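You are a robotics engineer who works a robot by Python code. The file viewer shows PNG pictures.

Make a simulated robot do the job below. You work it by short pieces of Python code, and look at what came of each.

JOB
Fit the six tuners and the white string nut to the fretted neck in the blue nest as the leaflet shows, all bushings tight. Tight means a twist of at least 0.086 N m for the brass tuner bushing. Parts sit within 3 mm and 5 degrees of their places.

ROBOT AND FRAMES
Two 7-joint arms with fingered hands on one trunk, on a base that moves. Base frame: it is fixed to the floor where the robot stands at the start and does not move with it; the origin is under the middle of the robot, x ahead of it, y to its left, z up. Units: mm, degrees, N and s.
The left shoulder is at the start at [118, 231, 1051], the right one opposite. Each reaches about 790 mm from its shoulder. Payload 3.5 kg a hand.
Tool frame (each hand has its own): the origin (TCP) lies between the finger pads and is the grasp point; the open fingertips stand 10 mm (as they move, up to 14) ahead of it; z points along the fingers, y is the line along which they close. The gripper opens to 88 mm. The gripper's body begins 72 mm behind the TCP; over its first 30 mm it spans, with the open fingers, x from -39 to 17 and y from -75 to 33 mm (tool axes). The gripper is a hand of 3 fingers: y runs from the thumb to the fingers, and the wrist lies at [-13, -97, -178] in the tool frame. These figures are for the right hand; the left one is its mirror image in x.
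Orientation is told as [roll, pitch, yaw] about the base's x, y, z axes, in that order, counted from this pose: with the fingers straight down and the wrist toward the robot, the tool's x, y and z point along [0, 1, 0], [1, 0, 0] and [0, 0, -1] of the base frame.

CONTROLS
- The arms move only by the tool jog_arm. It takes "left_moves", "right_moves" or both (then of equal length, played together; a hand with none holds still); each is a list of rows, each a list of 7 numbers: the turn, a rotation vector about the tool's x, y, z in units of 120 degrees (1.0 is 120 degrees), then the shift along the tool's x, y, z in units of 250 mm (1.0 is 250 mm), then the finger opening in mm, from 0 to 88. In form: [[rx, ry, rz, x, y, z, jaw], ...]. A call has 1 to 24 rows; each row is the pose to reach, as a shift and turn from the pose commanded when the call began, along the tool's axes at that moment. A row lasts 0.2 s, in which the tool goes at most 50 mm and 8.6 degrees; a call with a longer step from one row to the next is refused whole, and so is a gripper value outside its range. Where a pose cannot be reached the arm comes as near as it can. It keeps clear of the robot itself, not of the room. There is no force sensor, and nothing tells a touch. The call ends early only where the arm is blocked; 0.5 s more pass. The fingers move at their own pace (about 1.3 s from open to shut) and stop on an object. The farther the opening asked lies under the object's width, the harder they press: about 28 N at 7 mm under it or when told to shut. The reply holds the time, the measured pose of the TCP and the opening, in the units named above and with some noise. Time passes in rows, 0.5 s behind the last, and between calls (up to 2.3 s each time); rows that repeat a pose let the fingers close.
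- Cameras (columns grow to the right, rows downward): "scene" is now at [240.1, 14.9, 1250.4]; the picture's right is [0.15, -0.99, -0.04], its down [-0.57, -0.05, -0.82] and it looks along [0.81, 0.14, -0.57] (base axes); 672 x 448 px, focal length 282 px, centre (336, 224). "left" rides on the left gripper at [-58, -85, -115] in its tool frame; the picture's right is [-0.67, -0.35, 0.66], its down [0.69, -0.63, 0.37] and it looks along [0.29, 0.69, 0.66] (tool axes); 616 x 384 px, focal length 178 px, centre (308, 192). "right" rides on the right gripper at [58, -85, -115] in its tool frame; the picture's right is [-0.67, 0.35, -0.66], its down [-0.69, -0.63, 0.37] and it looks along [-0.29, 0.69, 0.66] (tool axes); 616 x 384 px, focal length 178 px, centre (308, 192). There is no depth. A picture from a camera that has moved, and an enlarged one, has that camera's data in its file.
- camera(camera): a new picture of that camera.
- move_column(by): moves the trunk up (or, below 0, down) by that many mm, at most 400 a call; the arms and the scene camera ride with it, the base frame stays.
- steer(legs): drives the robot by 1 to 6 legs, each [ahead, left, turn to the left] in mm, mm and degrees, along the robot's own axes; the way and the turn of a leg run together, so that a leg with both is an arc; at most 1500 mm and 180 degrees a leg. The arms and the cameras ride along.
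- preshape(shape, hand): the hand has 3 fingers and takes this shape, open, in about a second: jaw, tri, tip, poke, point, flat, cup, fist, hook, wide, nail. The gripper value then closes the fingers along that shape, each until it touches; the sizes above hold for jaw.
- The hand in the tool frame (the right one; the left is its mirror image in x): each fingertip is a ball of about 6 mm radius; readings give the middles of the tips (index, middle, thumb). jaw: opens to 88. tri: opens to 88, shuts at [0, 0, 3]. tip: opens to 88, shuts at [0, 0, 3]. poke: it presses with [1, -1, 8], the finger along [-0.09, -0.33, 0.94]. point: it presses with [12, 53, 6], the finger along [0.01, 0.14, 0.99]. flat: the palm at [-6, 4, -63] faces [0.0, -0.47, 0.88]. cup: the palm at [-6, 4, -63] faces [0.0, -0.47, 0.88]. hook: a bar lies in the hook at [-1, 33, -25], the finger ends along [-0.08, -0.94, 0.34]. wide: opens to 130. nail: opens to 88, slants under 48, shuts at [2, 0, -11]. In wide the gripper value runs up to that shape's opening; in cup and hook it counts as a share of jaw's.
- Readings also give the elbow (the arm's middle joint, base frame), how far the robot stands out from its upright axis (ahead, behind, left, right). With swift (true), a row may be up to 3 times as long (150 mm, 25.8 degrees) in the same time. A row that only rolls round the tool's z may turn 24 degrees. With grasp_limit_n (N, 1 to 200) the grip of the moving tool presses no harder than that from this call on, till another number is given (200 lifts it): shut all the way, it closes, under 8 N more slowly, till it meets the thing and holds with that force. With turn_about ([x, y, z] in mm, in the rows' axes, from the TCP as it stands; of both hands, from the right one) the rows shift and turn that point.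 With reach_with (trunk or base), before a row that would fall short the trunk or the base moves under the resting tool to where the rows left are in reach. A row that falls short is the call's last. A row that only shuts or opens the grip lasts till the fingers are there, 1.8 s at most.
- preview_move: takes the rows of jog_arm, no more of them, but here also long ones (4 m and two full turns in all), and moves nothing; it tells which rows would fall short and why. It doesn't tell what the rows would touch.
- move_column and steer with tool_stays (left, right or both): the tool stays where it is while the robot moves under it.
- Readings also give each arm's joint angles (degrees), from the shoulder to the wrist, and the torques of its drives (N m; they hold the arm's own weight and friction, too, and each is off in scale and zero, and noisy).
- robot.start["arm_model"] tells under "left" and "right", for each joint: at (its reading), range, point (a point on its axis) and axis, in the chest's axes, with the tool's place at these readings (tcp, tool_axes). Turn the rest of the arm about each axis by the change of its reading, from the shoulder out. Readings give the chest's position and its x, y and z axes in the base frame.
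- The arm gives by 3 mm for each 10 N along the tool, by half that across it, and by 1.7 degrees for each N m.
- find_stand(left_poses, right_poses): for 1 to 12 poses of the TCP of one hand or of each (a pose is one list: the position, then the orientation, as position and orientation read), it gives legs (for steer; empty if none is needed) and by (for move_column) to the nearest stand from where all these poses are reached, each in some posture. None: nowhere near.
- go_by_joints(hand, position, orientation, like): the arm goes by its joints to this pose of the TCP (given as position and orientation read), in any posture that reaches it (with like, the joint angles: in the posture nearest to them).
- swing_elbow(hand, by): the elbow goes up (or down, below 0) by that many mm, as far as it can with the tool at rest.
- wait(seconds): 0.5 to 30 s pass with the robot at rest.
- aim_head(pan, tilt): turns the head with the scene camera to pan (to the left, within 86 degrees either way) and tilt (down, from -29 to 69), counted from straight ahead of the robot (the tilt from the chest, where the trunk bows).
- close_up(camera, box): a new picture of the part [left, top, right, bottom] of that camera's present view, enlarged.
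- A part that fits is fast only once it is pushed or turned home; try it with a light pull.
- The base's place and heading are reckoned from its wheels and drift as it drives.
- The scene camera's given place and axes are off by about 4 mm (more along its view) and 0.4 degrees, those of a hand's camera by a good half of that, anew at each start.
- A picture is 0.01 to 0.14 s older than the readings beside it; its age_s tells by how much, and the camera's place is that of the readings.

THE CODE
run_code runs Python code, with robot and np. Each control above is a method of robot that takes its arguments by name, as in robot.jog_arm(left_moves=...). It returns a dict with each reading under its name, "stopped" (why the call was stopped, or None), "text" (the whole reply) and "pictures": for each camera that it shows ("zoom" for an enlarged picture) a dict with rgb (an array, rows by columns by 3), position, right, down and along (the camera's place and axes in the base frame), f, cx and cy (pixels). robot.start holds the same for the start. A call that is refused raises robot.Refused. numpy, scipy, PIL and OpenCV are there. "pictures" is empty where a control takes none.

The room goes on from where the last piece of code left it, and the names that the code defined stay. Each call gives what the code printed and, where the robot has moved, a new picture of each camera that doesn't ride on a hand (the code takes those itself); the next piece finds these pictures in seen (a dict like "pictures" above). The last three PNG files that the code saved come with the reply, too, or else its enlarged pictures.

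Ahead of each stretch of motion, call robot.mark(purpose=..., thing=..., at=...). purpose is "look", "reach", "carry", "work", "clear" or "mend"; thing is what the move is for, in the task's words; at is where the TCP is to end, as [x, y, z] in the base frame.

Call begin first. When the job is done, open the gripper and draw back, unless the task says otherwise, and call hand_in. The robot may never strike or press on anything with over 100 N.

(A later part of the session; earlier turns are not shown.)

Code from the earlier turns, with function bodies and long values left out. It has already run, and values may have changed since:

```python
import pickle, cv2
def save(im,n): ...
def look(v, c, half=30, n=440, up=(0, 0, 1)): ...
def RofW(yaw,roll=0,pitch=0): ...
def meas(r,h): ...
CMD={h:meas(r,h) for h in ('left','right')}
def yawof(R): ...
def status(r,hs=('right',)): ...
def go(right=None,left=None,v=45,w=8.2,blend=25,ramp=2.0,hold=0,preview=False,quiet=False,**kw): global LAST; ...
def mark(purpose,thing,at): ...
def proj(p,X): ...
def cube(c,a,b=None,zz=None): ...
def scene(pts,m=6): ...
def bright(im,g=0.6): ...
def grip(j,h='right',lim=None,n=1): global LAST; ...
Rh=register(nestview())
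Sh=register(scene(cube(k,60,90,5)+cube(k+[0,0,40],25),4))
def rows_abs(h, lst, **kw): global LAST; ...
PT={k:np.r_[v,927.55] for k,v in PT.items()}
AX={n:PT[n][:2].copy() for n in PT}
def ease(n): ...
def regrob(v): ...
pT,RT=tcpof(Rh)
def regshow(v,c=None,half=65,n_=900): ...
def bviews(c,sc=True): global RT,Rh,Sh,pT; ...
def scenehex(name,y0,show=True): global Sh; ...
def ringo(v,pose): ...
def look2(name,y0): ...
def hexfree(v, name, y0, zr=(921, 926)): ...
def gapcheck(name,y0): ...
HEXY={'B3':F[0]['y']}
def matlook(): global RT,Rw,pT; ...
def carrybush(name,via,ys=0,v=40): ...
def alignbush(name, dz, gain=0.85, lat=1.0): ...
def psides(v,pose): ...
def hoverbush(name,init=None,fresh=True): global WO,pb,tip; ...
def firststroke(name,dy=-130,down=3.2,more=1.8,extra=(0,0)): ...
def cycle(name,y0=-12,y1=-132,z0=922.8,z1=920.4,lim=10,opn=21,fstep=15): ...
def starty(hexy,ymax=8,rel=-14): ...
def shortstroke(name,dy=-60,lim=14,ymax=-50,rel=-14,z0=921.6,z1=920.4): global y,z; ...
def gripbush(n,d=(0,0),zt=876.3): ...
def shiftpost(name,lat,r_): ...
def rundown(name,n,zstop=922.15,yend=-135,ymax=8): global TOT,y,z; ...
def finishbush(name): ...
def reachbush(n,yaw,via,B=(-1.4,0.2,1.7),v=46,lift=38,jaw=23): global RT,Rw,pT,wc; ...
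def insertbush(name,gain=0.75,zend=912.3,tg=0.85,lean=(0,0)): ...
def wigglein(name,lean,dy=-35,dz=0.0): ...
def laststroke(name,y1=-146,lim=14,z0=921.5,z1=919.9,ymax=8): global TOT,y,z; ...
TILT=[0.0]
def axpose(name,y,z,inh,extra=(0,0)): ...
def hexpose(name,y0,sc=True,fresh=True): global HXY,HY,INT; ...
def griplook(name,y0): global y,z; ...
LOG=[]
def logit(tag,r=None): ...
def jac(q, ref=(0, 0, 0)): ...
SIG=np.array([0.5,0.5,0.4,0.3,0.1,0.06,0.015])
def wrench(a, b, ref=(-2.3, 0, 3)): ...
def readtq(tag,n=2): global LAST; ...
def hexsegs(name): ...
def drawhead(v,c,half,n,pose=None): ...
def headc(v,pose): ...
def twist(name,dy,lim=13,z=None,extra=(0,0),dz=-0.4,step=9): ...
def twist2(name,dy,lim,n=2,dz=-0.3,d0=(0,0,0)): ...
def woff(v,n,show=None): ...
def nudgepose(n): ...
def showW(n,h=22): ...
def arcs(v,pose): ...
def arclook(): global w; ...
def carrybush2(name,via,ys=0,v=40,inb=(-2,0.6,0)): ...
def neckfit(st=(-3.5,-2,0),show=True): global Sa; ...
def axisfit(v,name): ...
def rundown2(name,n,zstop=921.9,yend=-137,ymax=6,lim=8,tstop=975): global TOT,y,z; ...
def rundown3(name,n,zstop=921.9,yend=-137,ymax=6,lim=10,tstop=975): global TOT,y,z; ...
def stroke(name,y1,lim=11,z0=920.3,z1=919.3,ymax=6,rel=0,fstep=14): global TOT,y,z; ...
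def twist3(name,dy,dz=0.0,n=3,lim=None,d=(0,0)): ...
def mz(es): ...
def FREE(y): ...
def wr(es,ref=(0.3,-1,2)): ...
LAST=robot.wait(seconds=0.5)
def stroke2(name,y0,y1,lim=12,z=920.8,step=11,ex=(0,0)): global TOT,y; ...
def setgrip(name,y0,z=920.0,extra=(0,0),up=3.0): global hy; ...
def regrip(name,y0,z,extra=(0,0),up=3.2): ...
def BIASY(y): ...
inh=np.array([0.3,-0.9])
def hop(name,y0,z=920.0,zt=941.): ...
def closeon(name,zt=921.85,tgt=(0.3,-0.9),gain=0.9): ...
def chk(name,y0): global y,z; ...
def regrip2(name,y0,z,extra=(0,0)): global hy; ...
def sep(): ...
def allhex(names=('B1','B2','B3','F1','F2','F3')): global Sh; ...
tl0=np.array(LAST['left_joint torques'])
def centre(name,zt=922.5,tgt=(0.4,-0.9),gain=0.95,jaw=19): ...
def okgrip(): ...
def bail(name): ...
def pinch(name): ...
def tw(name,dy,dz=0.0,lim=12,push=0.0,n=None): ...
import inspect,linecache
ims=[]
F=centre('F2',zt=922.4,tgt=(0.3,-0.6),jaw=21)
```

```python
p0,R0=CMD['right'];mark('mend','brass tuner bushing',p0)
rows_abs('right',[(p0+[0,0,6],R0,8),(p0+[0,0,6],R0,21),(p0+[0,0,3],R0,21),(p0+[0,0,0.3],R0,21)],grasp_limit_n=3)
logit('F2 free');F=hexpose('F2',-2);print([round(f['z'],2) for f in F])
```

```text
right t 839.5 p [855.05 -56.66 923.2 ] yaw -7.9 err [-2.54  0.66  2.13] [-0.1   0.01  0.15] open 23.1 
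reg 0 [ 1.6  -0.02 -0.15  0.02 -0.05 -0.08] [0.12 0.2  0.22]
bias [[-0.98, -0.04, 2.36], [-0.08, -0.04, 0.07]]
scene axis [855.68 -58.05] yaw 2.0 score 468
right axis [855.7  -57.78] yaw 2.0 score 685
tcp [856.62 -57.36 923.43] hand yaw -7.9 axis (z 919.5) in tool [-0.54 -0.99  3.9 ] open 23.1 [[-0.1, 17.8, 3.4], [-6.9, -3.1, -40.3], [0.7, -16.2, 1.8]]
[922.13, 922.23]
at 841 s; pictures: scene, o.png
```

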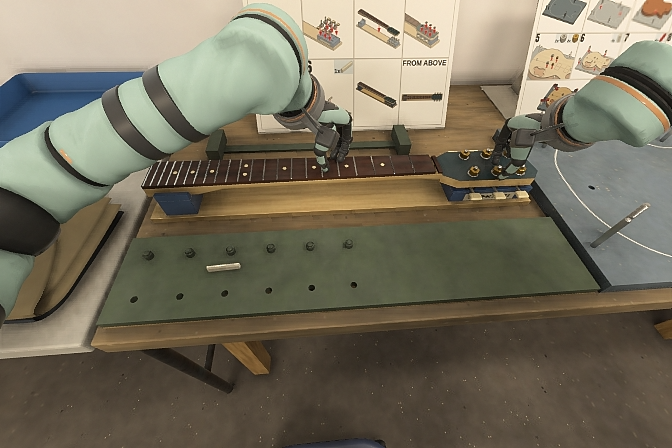

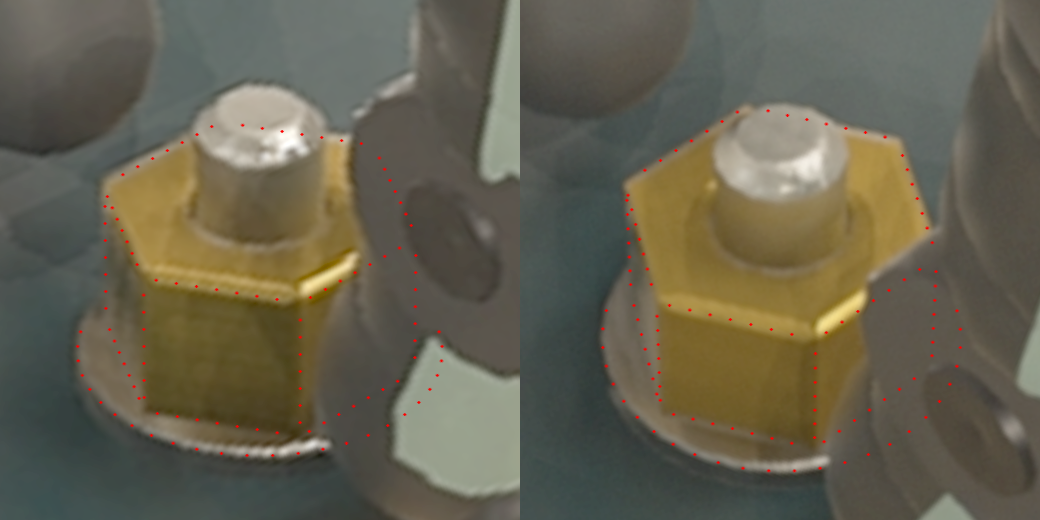

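```python
HEXY['F2']=2.
F=centre('F2',zt=922.5,tgt=(0.3,-0.6),jaw=21)
if 921.9<pT[2]<922.95 and abs(INT[0]-0.3)<0.7:
    mark('work','brass tuner bushing',CMD['right'][0]);grip(11,lim=8);logit('F2 grip11');print(sep());chk('F2',-3)
```

```text
right t 841.8 p [855.4  -59.55 922.  ] yaw -7.9 err [-1.71 -1.49  1.86] [-0.1   0.01  0.15] open 23.1 
reg 0 [ 0.94  0.79 -0.18  0.06 -0.05 -0.1 ] [0.11 0.2  0.22]
bias [[-0.78, -0.86, 1.8], [-0.04, -0.03, 0.05]]
scene axis [855.68 -57.96] yaw 2.0 score 541
right axis [855.74 -57.8 ] yaw 2.0 score 849
tcp [856.33 -58.91 921.94] hand yaw -8.0 axis (z 919.5) in tool [ 1.02 -0.82  2.41] open 23.1 [[-0.1, 17.8, 3.4], [-6.9, -3.1, -40.3], [0.7, -16.2, 1.8]]
at 844 s; pictures: scene, o.png
```

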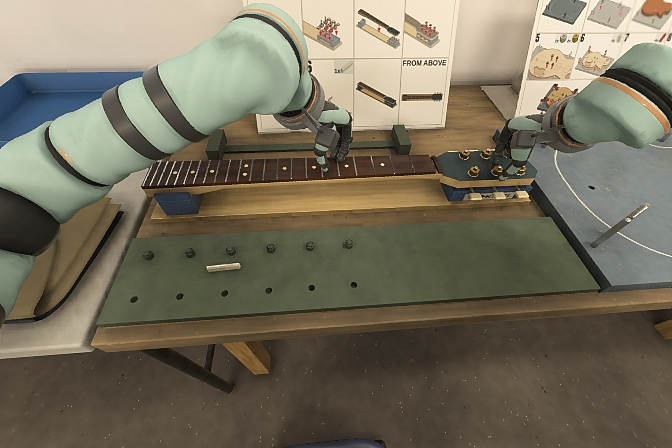

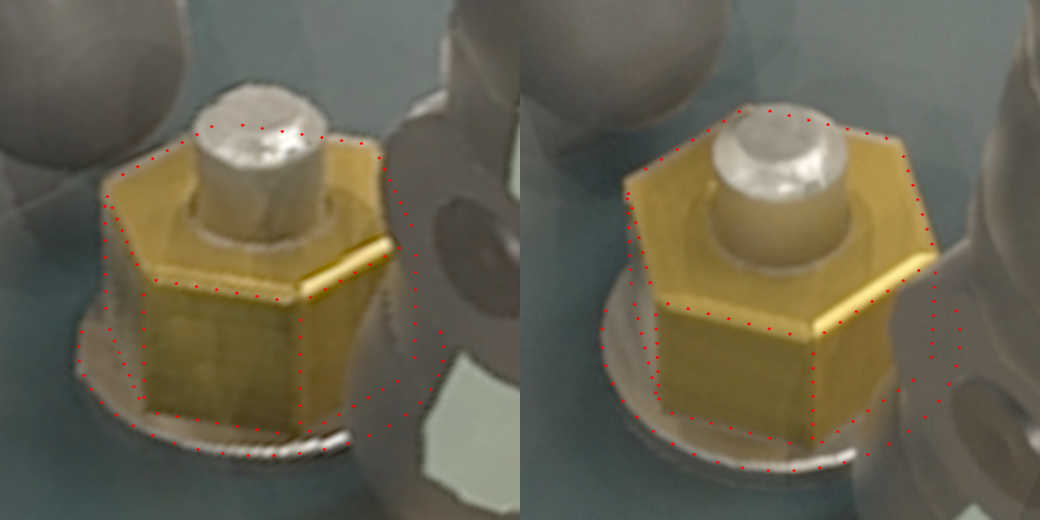

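```python
mark('work','brass tuner bushing',CMD['right'][0]);grip(11,lim=8);logit('F2 grip11');print(sep());chk('F2',-3)
```

```text
right t 845.0 p [854.87 -57.82 926.1 ] yaw -8.0 err [-2.25  0.24  5.96] [-0.03 -0.2   0.05] open 12.6 
[[1.6, 6.8, 1.7], [-7.7, -2.8, -40.8], [-0.1, -8.4, 1.0]]
15.2
moved during pictures [ 0.25 -0.26 -0.2 ]
moved during pictures [-0.35  0.24  0.1 ]
scene axis [856.19 -57.92] 0.6118369767065475 hex z 922.05 yaw -9 score 369 open 12.6 [[1.6, 6.8, 1.7], [-7.7, -2.8, -40.8], [-0.1, -8.4, 1.0]]
moved during pictures [ 0.33 -0.14 -0.6 ]
moved during pictures [-0.02  0.1  -1.7 ]
reg 0 [ 1.23 -0.78 -2.71 -0.03  0.07 -0.  ] [0.11 0.2  0.23]
bias [[-0.72, -1.03, 2.02], [-0.06, -0.13, 0.05]]
TCP z 922.16 yaw -7.9 axis in tool [ 1.23 -0.57] | rel scene -1 hand 4 (501) | sep 15.2 | wrench [ 1.681  1.659 12.406  0.001]
at 850 s; pictures: scene, o.png
```

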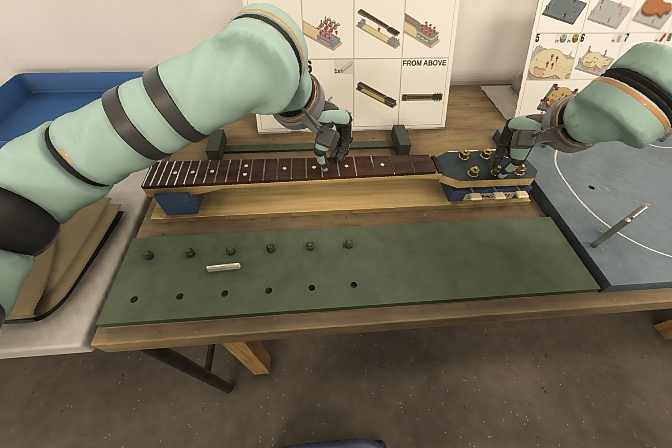

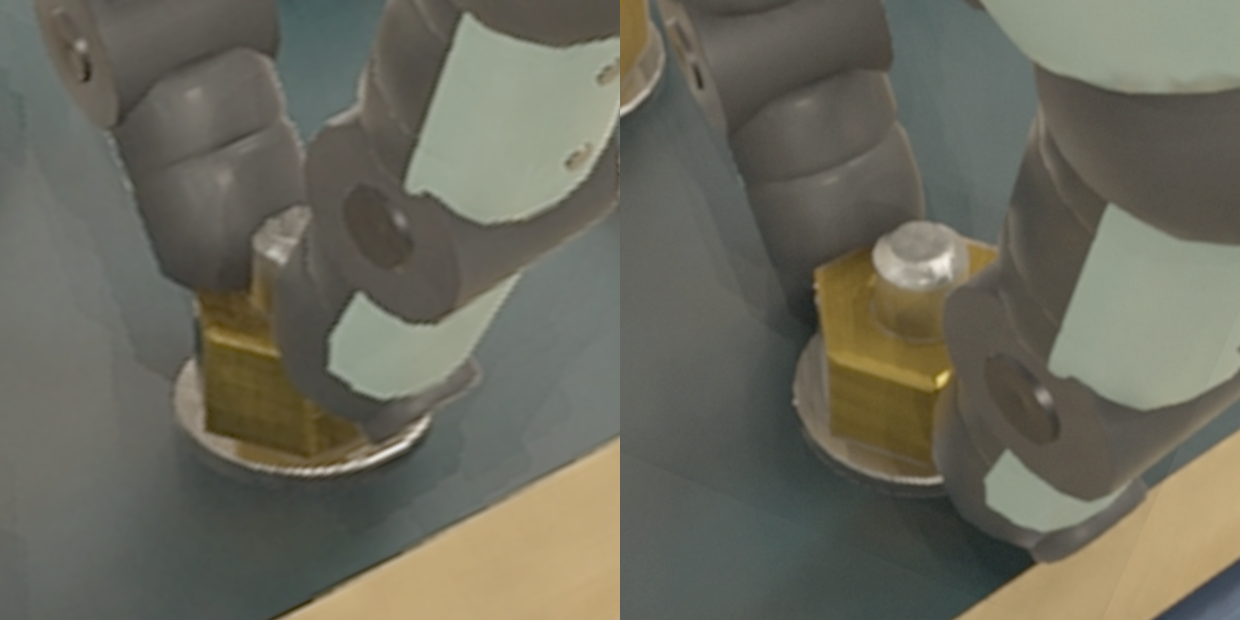

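```python
def now():
    global LAST
    r=robot.camera(camera='scene')
    if 'right_fingertips' in r: LAST=r
    return r
r=now();print([k for k in r.keys()]);print(r['text'][:1500])
status(r);print(r.get('right_fingertips'),sep())
save(bright(look(scene(cube(np.r_[PT['F2'][:2],924],20,20,22),3),np.r_[PT['F2'][:2],921],20,620)['rgb'],0.6),'o.png')
```

```text
['stopped', 'text', 'taken', 'pictures']
taken
Traceback (most recent call last):
  File "code343", line 7, in <module>
    status(r);print(r.get('right_fingertips'),sep())
    ~~~~~~^^^
  File "code23", line 40, in status
    p,R=meas(r,h);e=Rot.from_matrix(R@CMD[h][1].T).as_rotvec(degrees=True)
        ~~~~^^^^^
  File "code23", line 3, in meas
    def meas(r,h): return toW(r[h+'_position']),RW.T@Rof(r[h+'_orientation'])
                              ~^^^^^^^^^^^^^^^
KeyError: 'right_position'
at 853 s; pictures: none, as the robot has not moved
```

```python
def now(s=0.5):
    global LAST
    LAST=robot.wait(seconds=s);status(LAST);print(LAST['right_fingertips'][::2],'sep %.1f'%sep());return LAST
now();logit('F2 held');print(wr(LOG[-1:]))
chk('F2',-6)
```

```text
right t 855.4 p [854.34 -59.34 922.8 ] yaw -7.9 err [-2.77 -1.29  2.66] [-0.09  0.11  0.15] open 8.6 
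[[-0.3, 10.4, 3.5], [-0.1, -12.0, 2.5]] sep 22.4
[ 1.59   0.293  1.025  0.001  0.001 -0.088]
scene axis [855.93 -58.01] 0.7671896117359456 hex z 922.00 yaw -3 score 351 open 8.6 [[-0.3, 10.4, 3.5], [-8.1, -2.8, -40.9], [-0.1, -12.0, 2.5]]
reg 0 [ 1.5   0.05 -0.64  0.04 -0.03 -0.11] [0.11 0.21 0.22]
bias [[-0.9, -0.92, 2.26], [-0.05, 0.08, 0.04]]
TCP z 922.40 yaw -8.0 axis in tool [ 1.15 -0.37] | rel scene 5 hand 5 (549) | sep 22.4 | wrench [ 1.59   0.293  1.025 -0.088]
at 858 s; pictures: scene, o.png
```

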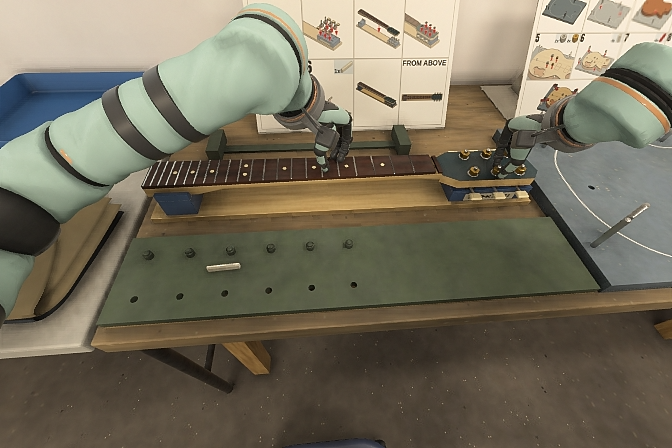

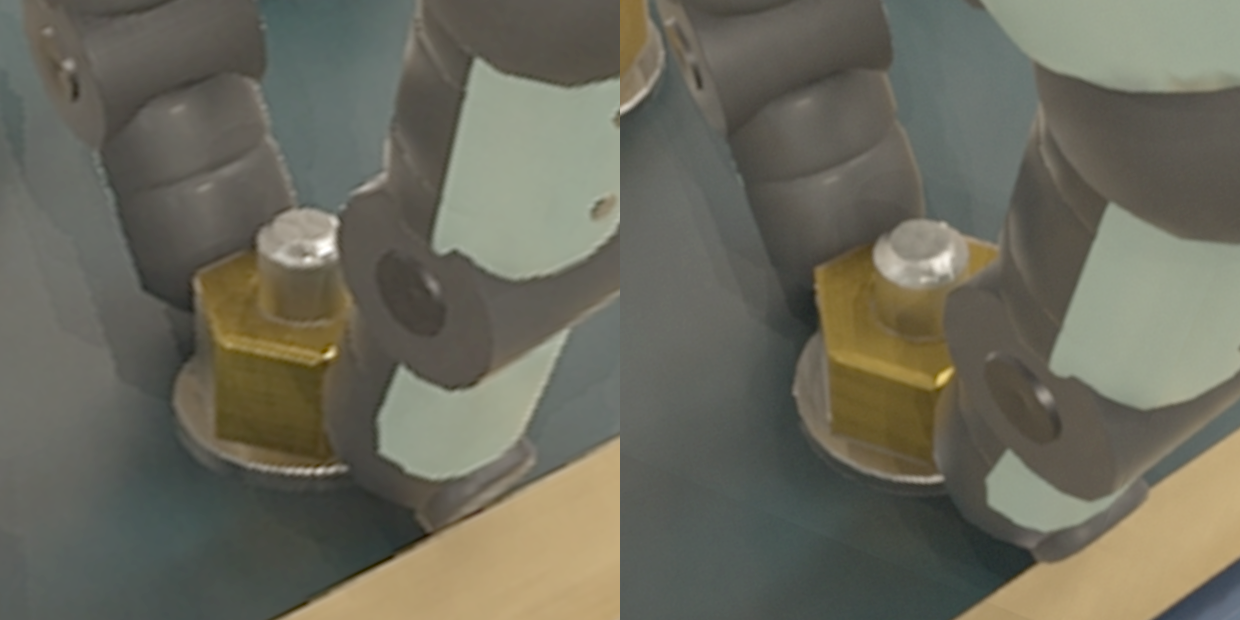

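```python
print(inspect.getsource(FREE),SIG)
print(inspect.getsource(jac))
for i,e in enumerate(LOG):
    if i>=28: print(i,e['tag'],'yaw %.0f'%yawof(e['R']),e['q'][4:],e['t'],wr([e])[[0,1,2,5]])
print(jac(LOG[-1]['q'],(0.3,-1,2)).round(2))
```

```text
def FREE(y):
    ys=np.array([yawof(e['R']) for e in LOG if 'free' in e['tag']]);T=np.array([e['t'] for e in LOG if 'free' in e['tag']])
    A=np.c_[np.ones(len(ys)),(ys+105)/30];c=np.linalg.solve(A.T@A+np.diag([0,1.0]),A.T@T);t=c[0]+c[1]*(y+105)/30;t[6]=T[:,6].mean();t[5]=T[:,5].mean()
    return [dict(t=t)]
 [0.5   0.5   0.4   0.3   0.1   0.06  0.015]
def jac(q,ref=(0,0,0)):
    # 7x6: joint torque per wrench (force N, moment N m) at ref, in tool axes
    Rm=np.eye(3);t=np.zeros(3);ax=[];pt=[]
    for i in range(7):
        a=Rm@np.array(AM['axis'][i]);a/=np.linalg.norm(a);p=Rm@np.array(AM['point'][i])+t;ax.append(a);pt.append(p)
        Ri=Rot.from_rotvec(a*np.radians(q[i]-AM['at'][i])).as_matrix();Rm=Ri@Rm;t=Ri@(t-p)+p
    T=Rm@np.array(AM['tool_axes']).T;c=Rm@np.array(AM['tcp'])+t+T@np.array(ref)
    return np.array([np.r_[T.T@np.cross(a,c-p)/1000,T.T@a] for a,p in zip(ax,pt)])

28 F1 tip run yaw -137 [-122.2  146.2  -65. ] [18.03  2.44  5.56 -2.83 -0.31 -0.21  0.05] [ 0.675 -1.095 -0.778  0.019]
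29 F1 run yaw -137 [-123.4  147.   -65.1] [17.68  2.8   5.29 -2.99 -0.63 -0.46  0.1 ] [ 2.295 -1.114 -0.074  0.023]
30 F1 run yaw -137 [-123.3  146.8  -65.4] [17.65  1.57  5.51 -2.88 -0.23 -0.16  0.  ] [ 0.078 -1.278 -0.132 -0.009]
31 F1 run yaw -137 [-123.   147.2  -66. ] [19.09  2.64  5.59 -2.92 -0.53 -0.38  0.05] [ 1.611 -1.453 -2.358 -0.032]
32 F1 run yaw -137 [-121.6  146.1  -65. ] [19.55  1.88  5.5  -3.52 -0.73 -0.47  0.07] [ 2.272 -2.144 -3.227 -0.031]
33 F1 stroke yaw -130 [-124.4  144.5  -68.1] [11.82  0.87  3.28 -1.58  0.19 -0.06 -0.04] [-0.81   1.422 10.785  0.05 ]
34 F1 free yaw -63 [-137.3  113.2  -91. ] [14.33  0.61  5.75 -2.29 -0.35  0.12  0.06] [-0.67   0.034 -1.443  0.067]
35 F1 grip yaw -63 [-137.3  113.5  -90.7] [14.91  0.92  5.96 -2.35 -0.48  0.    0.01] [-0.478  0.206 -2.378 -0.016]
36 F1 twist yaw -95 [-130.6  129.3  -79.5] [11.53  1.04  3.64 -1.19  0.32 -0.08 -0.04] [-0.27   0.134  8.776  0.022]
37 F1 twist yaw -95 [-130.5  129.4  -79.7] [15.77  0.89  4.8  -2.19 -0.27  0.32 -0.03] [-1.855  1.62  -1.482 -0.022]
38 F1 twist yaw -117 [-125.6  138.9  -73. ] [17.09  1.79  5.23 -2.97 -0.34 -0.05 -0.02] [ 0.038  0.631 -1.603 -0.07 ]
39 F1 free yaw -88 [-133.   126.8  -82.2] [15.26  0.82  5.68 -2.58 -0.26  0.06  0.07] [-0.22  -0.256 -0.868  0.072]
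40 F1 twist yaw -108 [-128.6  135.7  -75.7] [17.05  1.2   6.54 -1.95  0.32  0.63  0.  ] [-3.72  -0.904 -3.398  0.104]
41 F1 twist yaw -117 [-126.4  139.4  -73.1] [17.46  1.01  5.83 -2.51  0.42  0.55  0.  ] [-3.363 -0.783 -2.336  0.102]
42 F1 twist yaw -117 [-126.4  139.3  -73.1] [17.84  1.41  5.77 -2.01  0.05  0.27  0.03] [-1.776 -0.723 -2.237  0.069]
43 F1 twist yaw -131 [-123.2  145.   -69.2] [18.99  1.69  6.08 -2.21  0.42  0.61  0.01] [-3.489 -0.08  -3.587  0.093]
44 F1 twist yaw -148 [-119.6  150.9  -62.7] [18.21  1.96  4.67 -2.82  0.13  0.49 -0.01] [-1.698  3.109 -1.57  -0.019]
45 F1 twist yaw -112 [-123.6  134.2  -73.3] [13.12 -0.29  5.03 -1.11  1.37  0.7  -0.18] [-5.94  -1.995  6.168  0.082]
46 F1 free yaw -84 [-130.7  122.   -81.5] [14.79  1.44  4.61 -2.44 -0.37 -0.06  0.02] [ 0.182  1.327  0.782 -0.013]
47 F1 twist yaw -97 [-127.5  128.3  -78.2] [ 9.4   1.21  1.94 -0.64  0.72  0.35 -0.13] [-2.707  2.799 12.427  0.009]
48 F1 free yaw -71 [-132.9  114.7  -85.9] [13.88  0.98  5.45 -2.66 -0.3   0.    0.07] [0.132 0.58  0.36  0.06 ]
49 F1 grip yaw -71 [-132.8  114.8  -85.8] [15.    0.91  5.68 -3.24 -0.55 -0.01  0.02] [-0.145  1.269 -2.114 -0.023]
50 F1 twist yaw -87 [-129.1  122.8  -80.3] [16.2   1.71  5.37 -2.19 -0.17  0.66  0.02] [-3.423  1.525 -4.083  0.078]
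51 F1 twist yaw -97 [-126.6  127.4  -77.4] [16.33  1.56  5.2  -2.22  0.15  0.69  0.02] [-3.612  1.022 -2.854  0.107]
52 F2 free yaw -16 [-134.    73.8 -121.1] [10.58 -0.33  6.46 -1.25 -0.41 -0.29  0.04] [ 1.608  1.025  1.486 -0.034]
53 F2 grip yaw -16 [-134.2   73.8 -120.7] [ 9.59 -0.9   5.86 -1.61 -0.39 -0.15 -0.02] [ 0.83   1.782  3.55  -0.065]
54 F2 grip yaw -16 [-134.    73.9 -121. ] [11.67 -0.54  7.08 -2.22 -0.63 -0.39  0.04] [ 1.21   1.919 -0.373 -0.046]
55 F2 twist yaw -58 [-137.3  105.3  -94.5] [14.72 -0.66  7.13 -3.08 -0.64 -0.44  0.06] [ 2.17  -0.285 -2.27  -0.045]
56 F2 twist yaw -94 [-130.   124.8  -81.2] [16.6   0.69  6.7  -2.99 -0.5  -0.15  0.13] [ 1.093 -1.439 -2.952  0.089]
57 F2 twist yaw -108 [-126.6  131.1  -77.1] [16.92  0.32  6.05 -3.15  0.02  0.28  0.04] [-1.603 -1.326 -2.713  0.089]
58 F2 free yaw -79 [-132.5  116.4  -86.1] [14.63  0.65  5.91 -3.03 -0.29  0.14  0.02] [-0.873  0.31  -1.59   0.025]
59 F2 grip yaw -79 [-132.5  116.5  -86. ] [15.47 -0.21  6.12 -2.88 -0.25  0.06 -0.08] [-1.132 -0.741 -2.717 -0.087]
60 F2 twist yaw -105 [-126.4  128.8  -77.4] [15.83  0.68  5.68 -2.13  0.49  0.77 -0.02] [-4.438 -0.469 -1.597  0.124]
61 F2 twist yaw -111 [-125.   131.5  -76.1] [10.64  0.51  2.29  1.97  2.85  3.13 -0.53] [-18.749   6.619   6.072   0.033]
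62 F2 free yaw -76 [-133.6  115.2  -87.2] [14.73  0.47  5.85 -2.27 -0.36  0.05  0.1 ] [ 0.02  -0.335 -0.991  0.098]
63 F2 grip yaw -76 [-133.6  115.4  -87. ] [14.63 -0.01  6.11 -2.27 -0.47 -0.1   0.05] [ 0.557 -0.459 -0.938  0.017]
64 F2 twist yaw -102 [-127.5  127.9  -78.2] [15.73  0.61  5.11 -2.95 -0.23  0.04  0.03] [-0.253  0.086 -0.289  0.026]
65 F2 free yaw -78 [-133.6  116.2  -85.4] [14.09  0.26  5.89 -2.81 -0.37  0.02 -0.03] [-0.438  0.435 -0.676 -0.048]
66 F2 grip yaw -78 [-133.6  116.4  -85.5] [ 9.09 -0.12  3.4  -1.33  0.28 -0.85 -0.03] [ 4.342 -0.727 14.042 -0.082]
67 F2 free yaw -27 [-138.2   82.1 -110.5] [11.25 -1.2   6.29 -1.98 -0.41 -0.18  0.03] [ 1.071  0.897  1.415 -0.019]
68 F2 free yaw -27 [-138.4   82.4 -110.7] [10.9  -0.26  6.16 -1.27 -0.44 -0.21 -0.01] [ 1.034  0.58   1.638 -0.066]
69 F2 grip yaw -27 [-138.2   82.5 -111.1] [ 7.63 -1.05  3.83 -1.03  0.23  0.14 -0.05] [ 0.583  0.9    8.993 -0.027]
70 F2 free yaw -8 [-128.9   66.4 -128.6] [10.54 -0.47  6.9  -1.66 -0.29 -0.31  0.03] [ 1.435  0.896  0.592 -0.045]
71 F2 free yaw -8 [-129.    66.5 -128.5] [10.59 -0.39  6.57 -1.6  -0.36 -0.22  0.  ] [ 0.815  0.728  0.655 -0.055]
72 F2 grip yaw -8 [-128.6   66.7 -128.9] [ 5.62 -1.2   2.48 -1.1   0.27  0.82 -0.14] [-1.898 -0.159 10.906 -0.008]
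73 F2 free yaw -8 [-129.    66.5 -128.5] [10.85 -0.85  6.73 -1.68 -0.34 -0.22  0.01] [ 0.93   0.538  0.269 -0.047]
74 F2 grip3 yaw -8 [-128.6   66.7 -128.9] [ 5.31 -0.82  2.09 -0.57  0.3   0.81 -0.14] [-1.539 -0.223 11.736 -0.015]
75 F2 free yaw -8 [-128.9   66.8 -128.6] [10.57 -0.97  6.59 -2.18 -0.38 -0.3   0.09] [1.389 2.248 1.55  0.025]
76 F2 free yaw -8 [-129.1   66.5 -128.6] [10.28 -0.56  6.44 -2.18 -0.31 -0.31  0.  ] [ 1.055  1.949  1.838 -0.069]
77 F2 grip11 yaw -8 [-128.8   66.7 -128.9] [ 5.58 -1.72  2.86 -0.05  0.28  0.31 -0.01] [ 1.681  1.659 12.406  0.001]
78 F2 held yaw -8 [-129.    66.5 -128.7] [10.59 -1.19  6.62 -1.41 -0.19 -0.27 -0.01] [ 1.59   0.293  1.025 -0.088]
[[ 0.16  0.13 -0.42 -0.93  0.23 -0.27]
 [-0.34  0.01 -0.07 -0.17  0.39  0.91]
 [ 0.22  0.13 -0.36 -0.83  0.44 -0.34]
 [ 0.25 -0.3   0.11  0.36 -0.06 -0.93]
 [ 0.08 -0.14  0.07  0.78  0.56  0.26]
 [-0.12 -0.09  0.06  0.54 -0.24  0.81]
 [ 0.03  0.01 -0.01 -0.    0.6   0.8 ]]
at 858 s; pictures: none, as the robot has not moved
```

```python
import time
def tw2(name,dy,jaw,dz=0.0,lim=None,push=0.0,dy_=0.0,n=None,tilt=None):
    p0,R0=CMD['right'];y0=yawof(R0);t0=TILT[0];t1=t0 if tilt is None else tilt
    e=p0-axpose(name,y0,p0[2],inh)[0];rows=[];n=n or max(1,int(np.ceil(abs(dy)/8.0)))
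    d=RofW(y0+dy)@np.array([-push,dy_,0])
    for k in range(1,n+1):
        TILT[0]=t0+(t1-t0)*k/n
        p,R=axpose(name,y0+dy*k/n,p0[2]+dz*min(1,1.5*k/n),inh);rows.append((p+e+d*k/n,R,jaw))
    mark('work','brass tuner bushing',rows[-1][0])
    r=rows_abs('right',rows,**({} if lim is None else dict(grasp_limit_n=lim)));logit(name+' twist')
    print('   ',LAST['right_fingertips'][::2],'sep %.1f'%sep(),LAST['right_joint torques']);return r
def sample(n,tag):
    global LAST
    i0=len(LOG)-1
    for k in range(n):
        LAST=robot.wait(seconds=0.5);logit(tag)
    T=np.array([e['t'] for e in LOG[i0:]]);print(tag,'mean',T.mean(0).round(3),'sd',T.std(0,ddof=1).round(3));print('   ',LAST['right_fingertips'][::2],'sep %.1f'%sep(),'op',LAST['right_opening'],'z',meas(LAST,'right')[0].round(1))
    return LOG[i0:]
tw2('F2',-56,11,dz=0.2)
B0=sample(6,'F2 base')
chk('F2',-58)
```

```text
right t 860.0 p [854.8  -58.54 923.  ] yaw -63.9 err [-2.49 -0.65  2.66] [-0.18  0.36  0.14] open 8.6 
    [[0.0, 11.7, 4.1], [0.2, -12.8, 3.4]] sep 24.5 [12.99, -0.04, 5.85, -1.82, -0.3, -0.13, 0.04]
F2 base mean [13.286 -0.133  5.651 -2.137 -0.316 -0.143  0.033] sd [0.205 0.172 0.194 0.175 0.021 0.031 0.041]
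    [[0.0, 11.7, 4.1], [0.2, -12.8, 3.4]] sep 24.5 op 8.7 z [855.1 -58.4 923.1]
scene axis [856.15 -57.82] 0.5934568704419022 hex z 922.15 yaw -49 score 342 open 8.7 [[0.0, 11.7, 4.1], [-8.1, -2.8, -40.9], [0.2, -12.8, 3.4]]
reg 0 [ 0.57  0.61  0.   -0.05 -0.01 -0.04] [0.16 0.13 0.13]
bias [[-1.05, 0.19, 3.04], [-0.14, 0.17, 0.11]]
TCP z 923.38 yaw -63.9 axis in tool [-0.16 -0.12] | rel scene 15 hand 14 (338) | sep 24.5 | wrench [ 0.731 -0.178  0.972 -0.011]
at 867 s; pictures: scene, o.png
```

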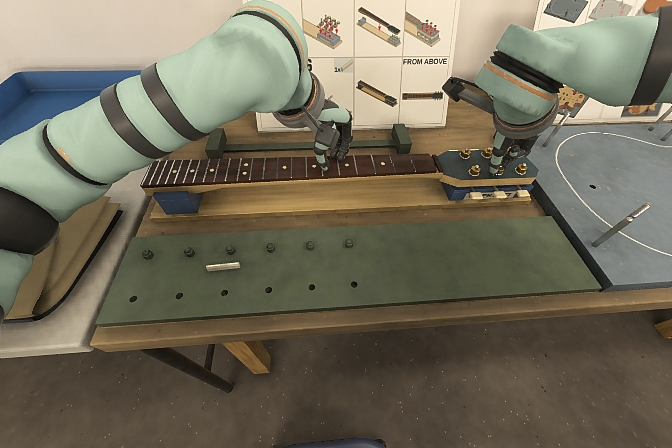

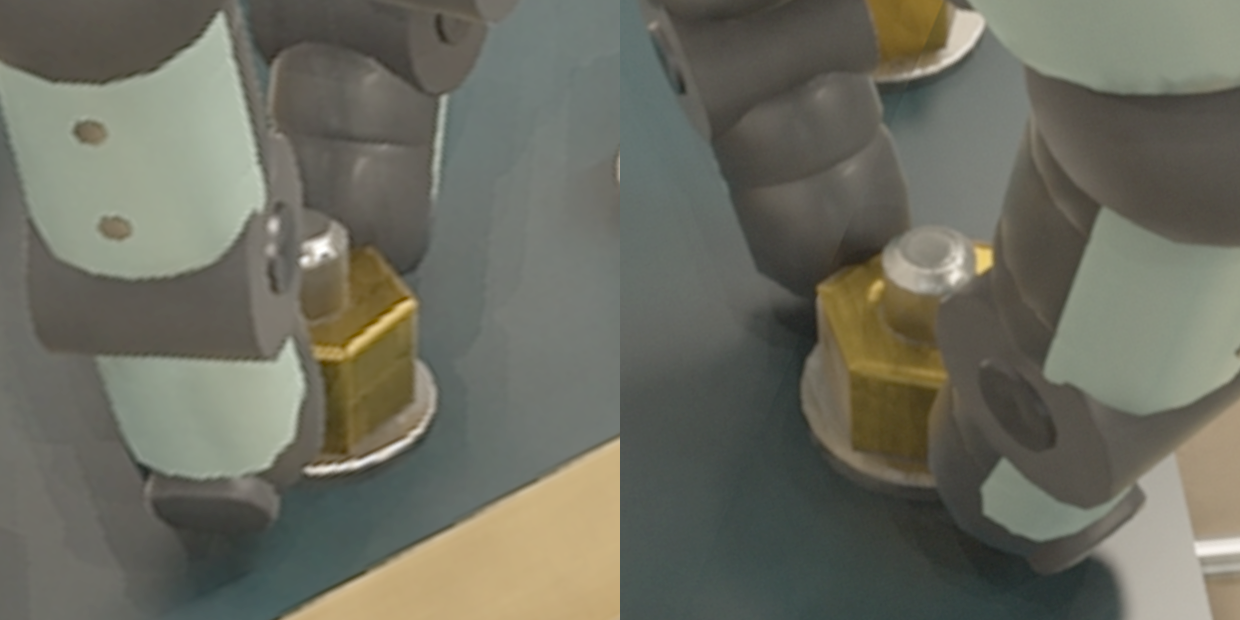

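```python
tw2('F2',15,11,dz=-0.5,push=0.3,dy_=0.3)
grip(6,lim=9);logit('F2 firm');print(sep(),LAST['right_joint torques'])
B1=sample(2,'F2 firm')
chk('F2',-49)
```

```text
right t 867.4 p [855.36 -57.72 922.2 ] yaw -48.9 err [-1.86  0.67  2.36] [-0.13  0.15  0.14] open 8.6 
    [[-0.8, 11.2, 4.1], [-0.7, -11.9, 2.5]] sep 23.1 [12.02, 0.04, 5.98, -2.3, -0.28, -0.2, 0.04]
right t 868.2 p [855.28 -57.33 926.  ] yaw -48.6 err [-1.94  1.06  6.16] [-0.07  0.08  0.35] open 8.6 
[[1.3, 8.1, 2.4], [-7.5, -2.6, -41.7], [-0.2, -7.7, 1.6]]
15.8 [7.88, -0.8, 3.16, -0.58, 0.62, 0.2, -0.05]
F2 firm mean [ 5.363 -1.3    1.727  0.49   1.243  0.19  -0.073] sd [2.184 0.436 1.254 1.046 0.652 0.155 0.059]
    [[1.4, 4.3, 1.8], [-0.2, -5.6, 0.8]] sep 9.9 op 6.4 z [854.  -57.3 928.2]
moved during pictures [ 1.5  -0.93 -0.5 ]
moved during pictures [-0.08  0.39  0.1 ]
scene axis [855.17 -60.51] 0.2565736854268222 hex z 921.90 yaw -36 score 63 open 6.4 [[1.4, 4.3, 1.8], [-7.3, -1.3, -48.3], [-0.2, -5.6, 0.8]]
moved during pictures [ 0.   0.  -0.1]
moved during pictures [ 0.66 -0.28 -0.8 ]
moved during pictures [-1.19  1.4   3.  ]
moved during pictures [-0.04 -0.31 -1.8 ]
reg 0 [ 0.74  0.02 -1.48  0.08 -0.02 -0.09] [0.19 0.16 0.21]
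bias [[-1.52, 1.16, 6.5], [-0.22, -0.29, 0.16]]
TCP z 926.34 yaw -48.8 axis in tool [-0.08  0.41] | rel scene 13 hand 4 (306) | sep 9.9 | wrench [ 0.486 -3.056 20.013  0.022]
at 876 s; pictures: scene, o.png
```

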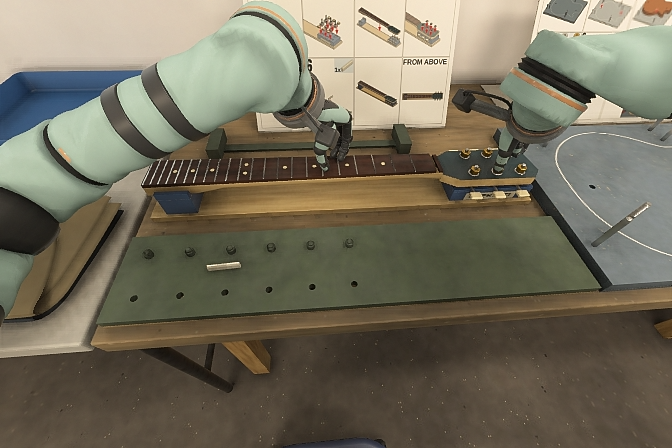

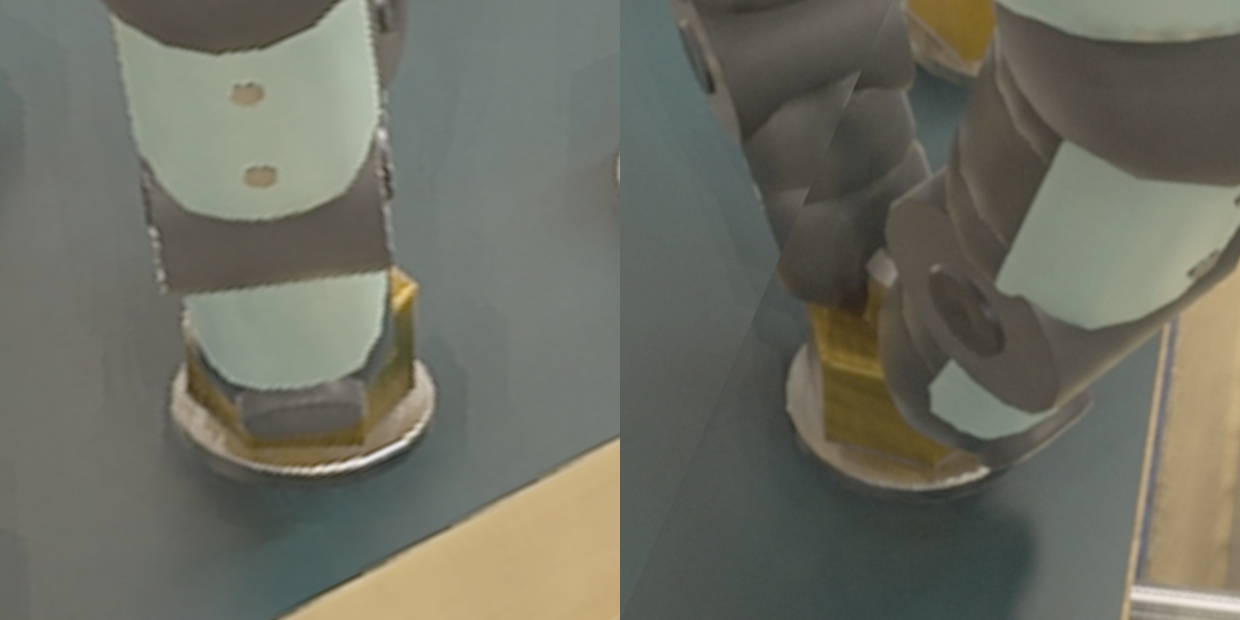

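```python
mark('mend','brass tuner bushing',CMD['right'][0]);grip(12,lim=4);logit('F2 ease');print(sep(),LAST['right_joint torques'])
B1=sample(2,'F2 ease')
chk('F2',-49)
```

```text
right t 876.7 p [855.73 -57.55 922.3 ] yaw -48.8 err [-1.49  0.84  2.46] [-0.13  0.15  0.24] open 12.3 
[[0.4, 12.2, 2.9], [-7.2, -3.2, -39.0], [-0.3, -13.6, 2.1]]
25.799999999999997 [13.03, -0.23, 5.85, -1.83, -0.53, -0.06, 0.07]
F2 ease mean [12.733 -0.467  6.087 -2.22  -0.47  -0.123  0.023] sd [0.317 0.212 0.212 0.344 0.056 0.057 0.04 ]
    [[0.4, 12.2, 2.9], [-0.3, -13.6, 2.1]] sep 25.8 op 12.4 z [854.9 -58.3 923.4]
scene axis [855.21 -59.03] 0.06831041476203692 hex z 924.15 yaw -36 score 90 open 12.4 [[0.4, 12.2, 2.9], [-7.2, -3.2, -39.0], [-0.3, -13.6, 2.1]]
reg 0 [ 0.86  0.06 -0.55 -0.03  0.01 -0.09] [0.16 0.15 0.14]
bias [[-1.28, -0.18, 2.05], [-0.02, 0.16, 0.16]]
TCP z 921.88 yaw -48.8 axis in tool [ 0.64 -0.55] | rel scene 13 hand 10 (447) | sep 25.8 | wrench [ 0.578  0.491  0.485 -0.04 ]
at 881 s; pictures: scene, o.png
```

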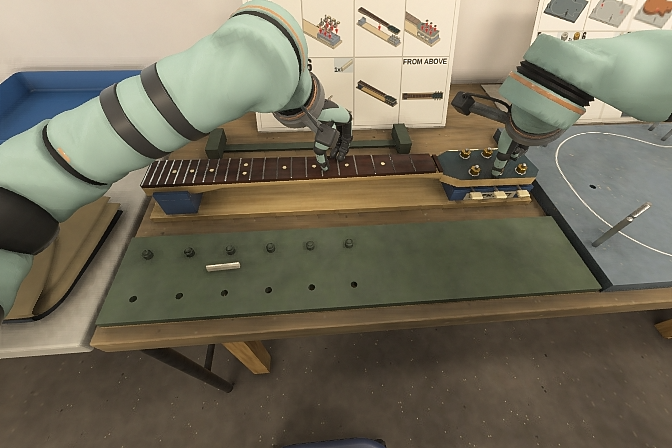

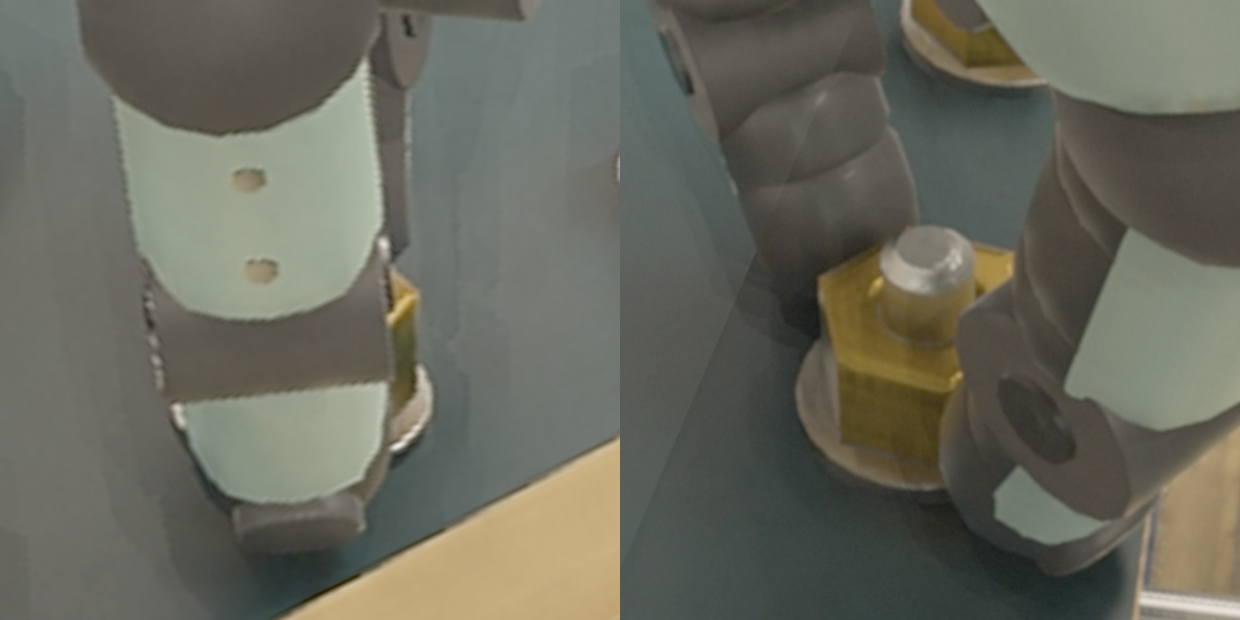

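```python
pl,Rl=CMD['left'];mark('clear','fretted neck',np.r_[pl[:2],930.5])
tl1=np.array(LAST['left_joint torques'])
p0,R0=CMD['right'];pe,Re=axpose('F2',-36,920.5,inh)
print(p0,pe)
go(left=[(np.r_[pl[:2],930.5],Rl,20)],right=[(p0+[0,0,0.2],R0,18),(pe,Re,18)],v=12,blend=1,ramp=0.5,grasp_limit_n=7)
print(tl0,tl1,LAST['left_joint torques'],LAST['left_fingertips'])
logit('F2 free');HEXY['F2']=-39.;F=hexpose('F2',-39);print([round(f['z'],2) for f in F])
```

```text
[857.21895915 -58.38941206 919.8388823 ] [857.51329998 -58.38984934 920.5       ]
right t 882.0 p [855.9  -58.43 922.6 ] yaw -36.0 err [-1.61 -0.04  2.1 ] [-0.18  0.26 -0.06] open 17.8 
left t 882.0 p [876.74 214.78 929.5 ] yaw -39.9 err [ 0.61  0.01 -1.  ] [-0.14 -0.01  0.05] open 20.3 
[14.    4.52  5.39  0.56 -0.09  0.28  0.04] [ 7.86  2.8   0.14 -0.08  0.67 -0.46 -0.1 ] [14.24, 4.6, 5.19, 0.67, -0.08, 0.23, 0.1] [[-4.5, 15.9, 4.0], [8.4, 16.1, 2.7], [-0.6, -15.9, 2.2]]
reg 0 [ 0.7  -0.9  -0.26 -0.   -0.03 -0.01] [0.14 0.17 0.16]
bias [[-0.04, -0.21, 1.86], [-0.19, 0.23, -0.08]]
scene axis [854.58 -57.34] yaw -64.0 score 101
right axis [855.89 -57.56] yaw -39.5 score 527
tcp [857.47 -58.6  922.36] hand yaw -36.1 axis (z 919.5) in tool [-0.08 -1.99  2.79] open 17.8 [[0.2, 15.1, 2.4], [-7.2, -3.2, -39.0], [-0.3, -16.5, 0.9]]
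[921.98, 922.4]
at 882 s; pictures: scene, o.png
```

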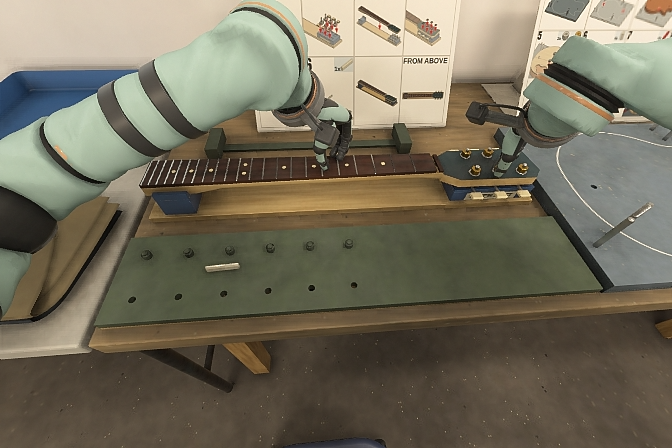

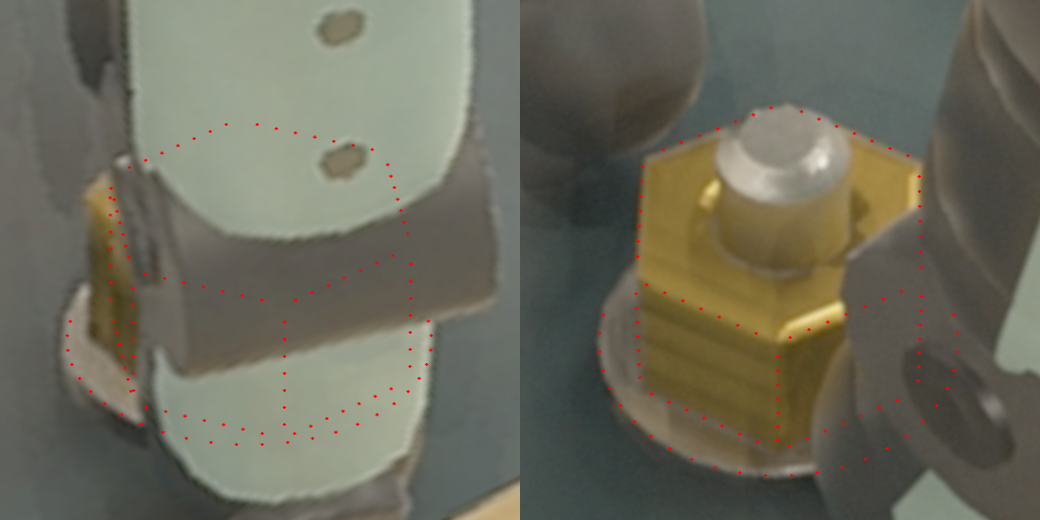

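```python
p0,R0=CMD['right'];d=(INT[:2]-(0.3,-0.8))*0.8;p1=p0+R0@np.r_[d,0];p1[2]=p0[2]+0.1
mark('work','brass tuner bushing',p1)
rows_abs('right',[(p1,R0,18),(p1,R0,0)],grasp_limit_n=7);logit('F2 grip');print(LAST['right_fingertips'],sep(),LAST['right_joint torques'])
if not okgrip():
    grip(12,lim=4);print('eased')
chk('F2',-39)
```

```text
right t 884.2 p [854.68 -56.83 926.3 ] yaw -36.2 err [-1.89  1.25  5.7 ] [-0.28 -0.04 -0.26] open 10.7 
[[2.3, 5.6, 1.8], [-7.0, -1.4, -49.0], [0.4, -6.3, 0.6]] 11.899999999999999 [7.48, -1.67, 3.29, 0.81, 1.14, 0.53, -0.09]
right t 885.1 p [854.22 -57.63 922.7 ] yaw -36.1 err [-2.35  0.45  2.1 ] [-0.12  0.34 -0.06] open 12.2 
[[0.4, 12.0, 3.9], [-7.4, -3.3, -40.2], [0.1, -12.5, 3.0]]
eased
scene axis [857.87 -57.38] 0.011984608885232062 hex z 922.75 yaw -59 score 100 open 12.2 [[0.4, 12.0, 3.9], [-7.4, -3.3, -40.2], [0.1, -12.5, 3.0]]
reg 0 [ 1.08 -1.1  -0.05  0.03 -0.06 -0.11] [0.14 0.17 0.17]
bias [[-0.89, -0.58, 1.4], [-0.09, 0.28, -0.17]]
TCP z 922.00 yaw -36.2 axis in tool [ 0.96 -0.24] | rel scene -23 hand 7 (538) | sep 24.5 | wrench [-0.62  -4.286  9.377  0.04 ]
at 885 s; pictures: scene, o.png
```

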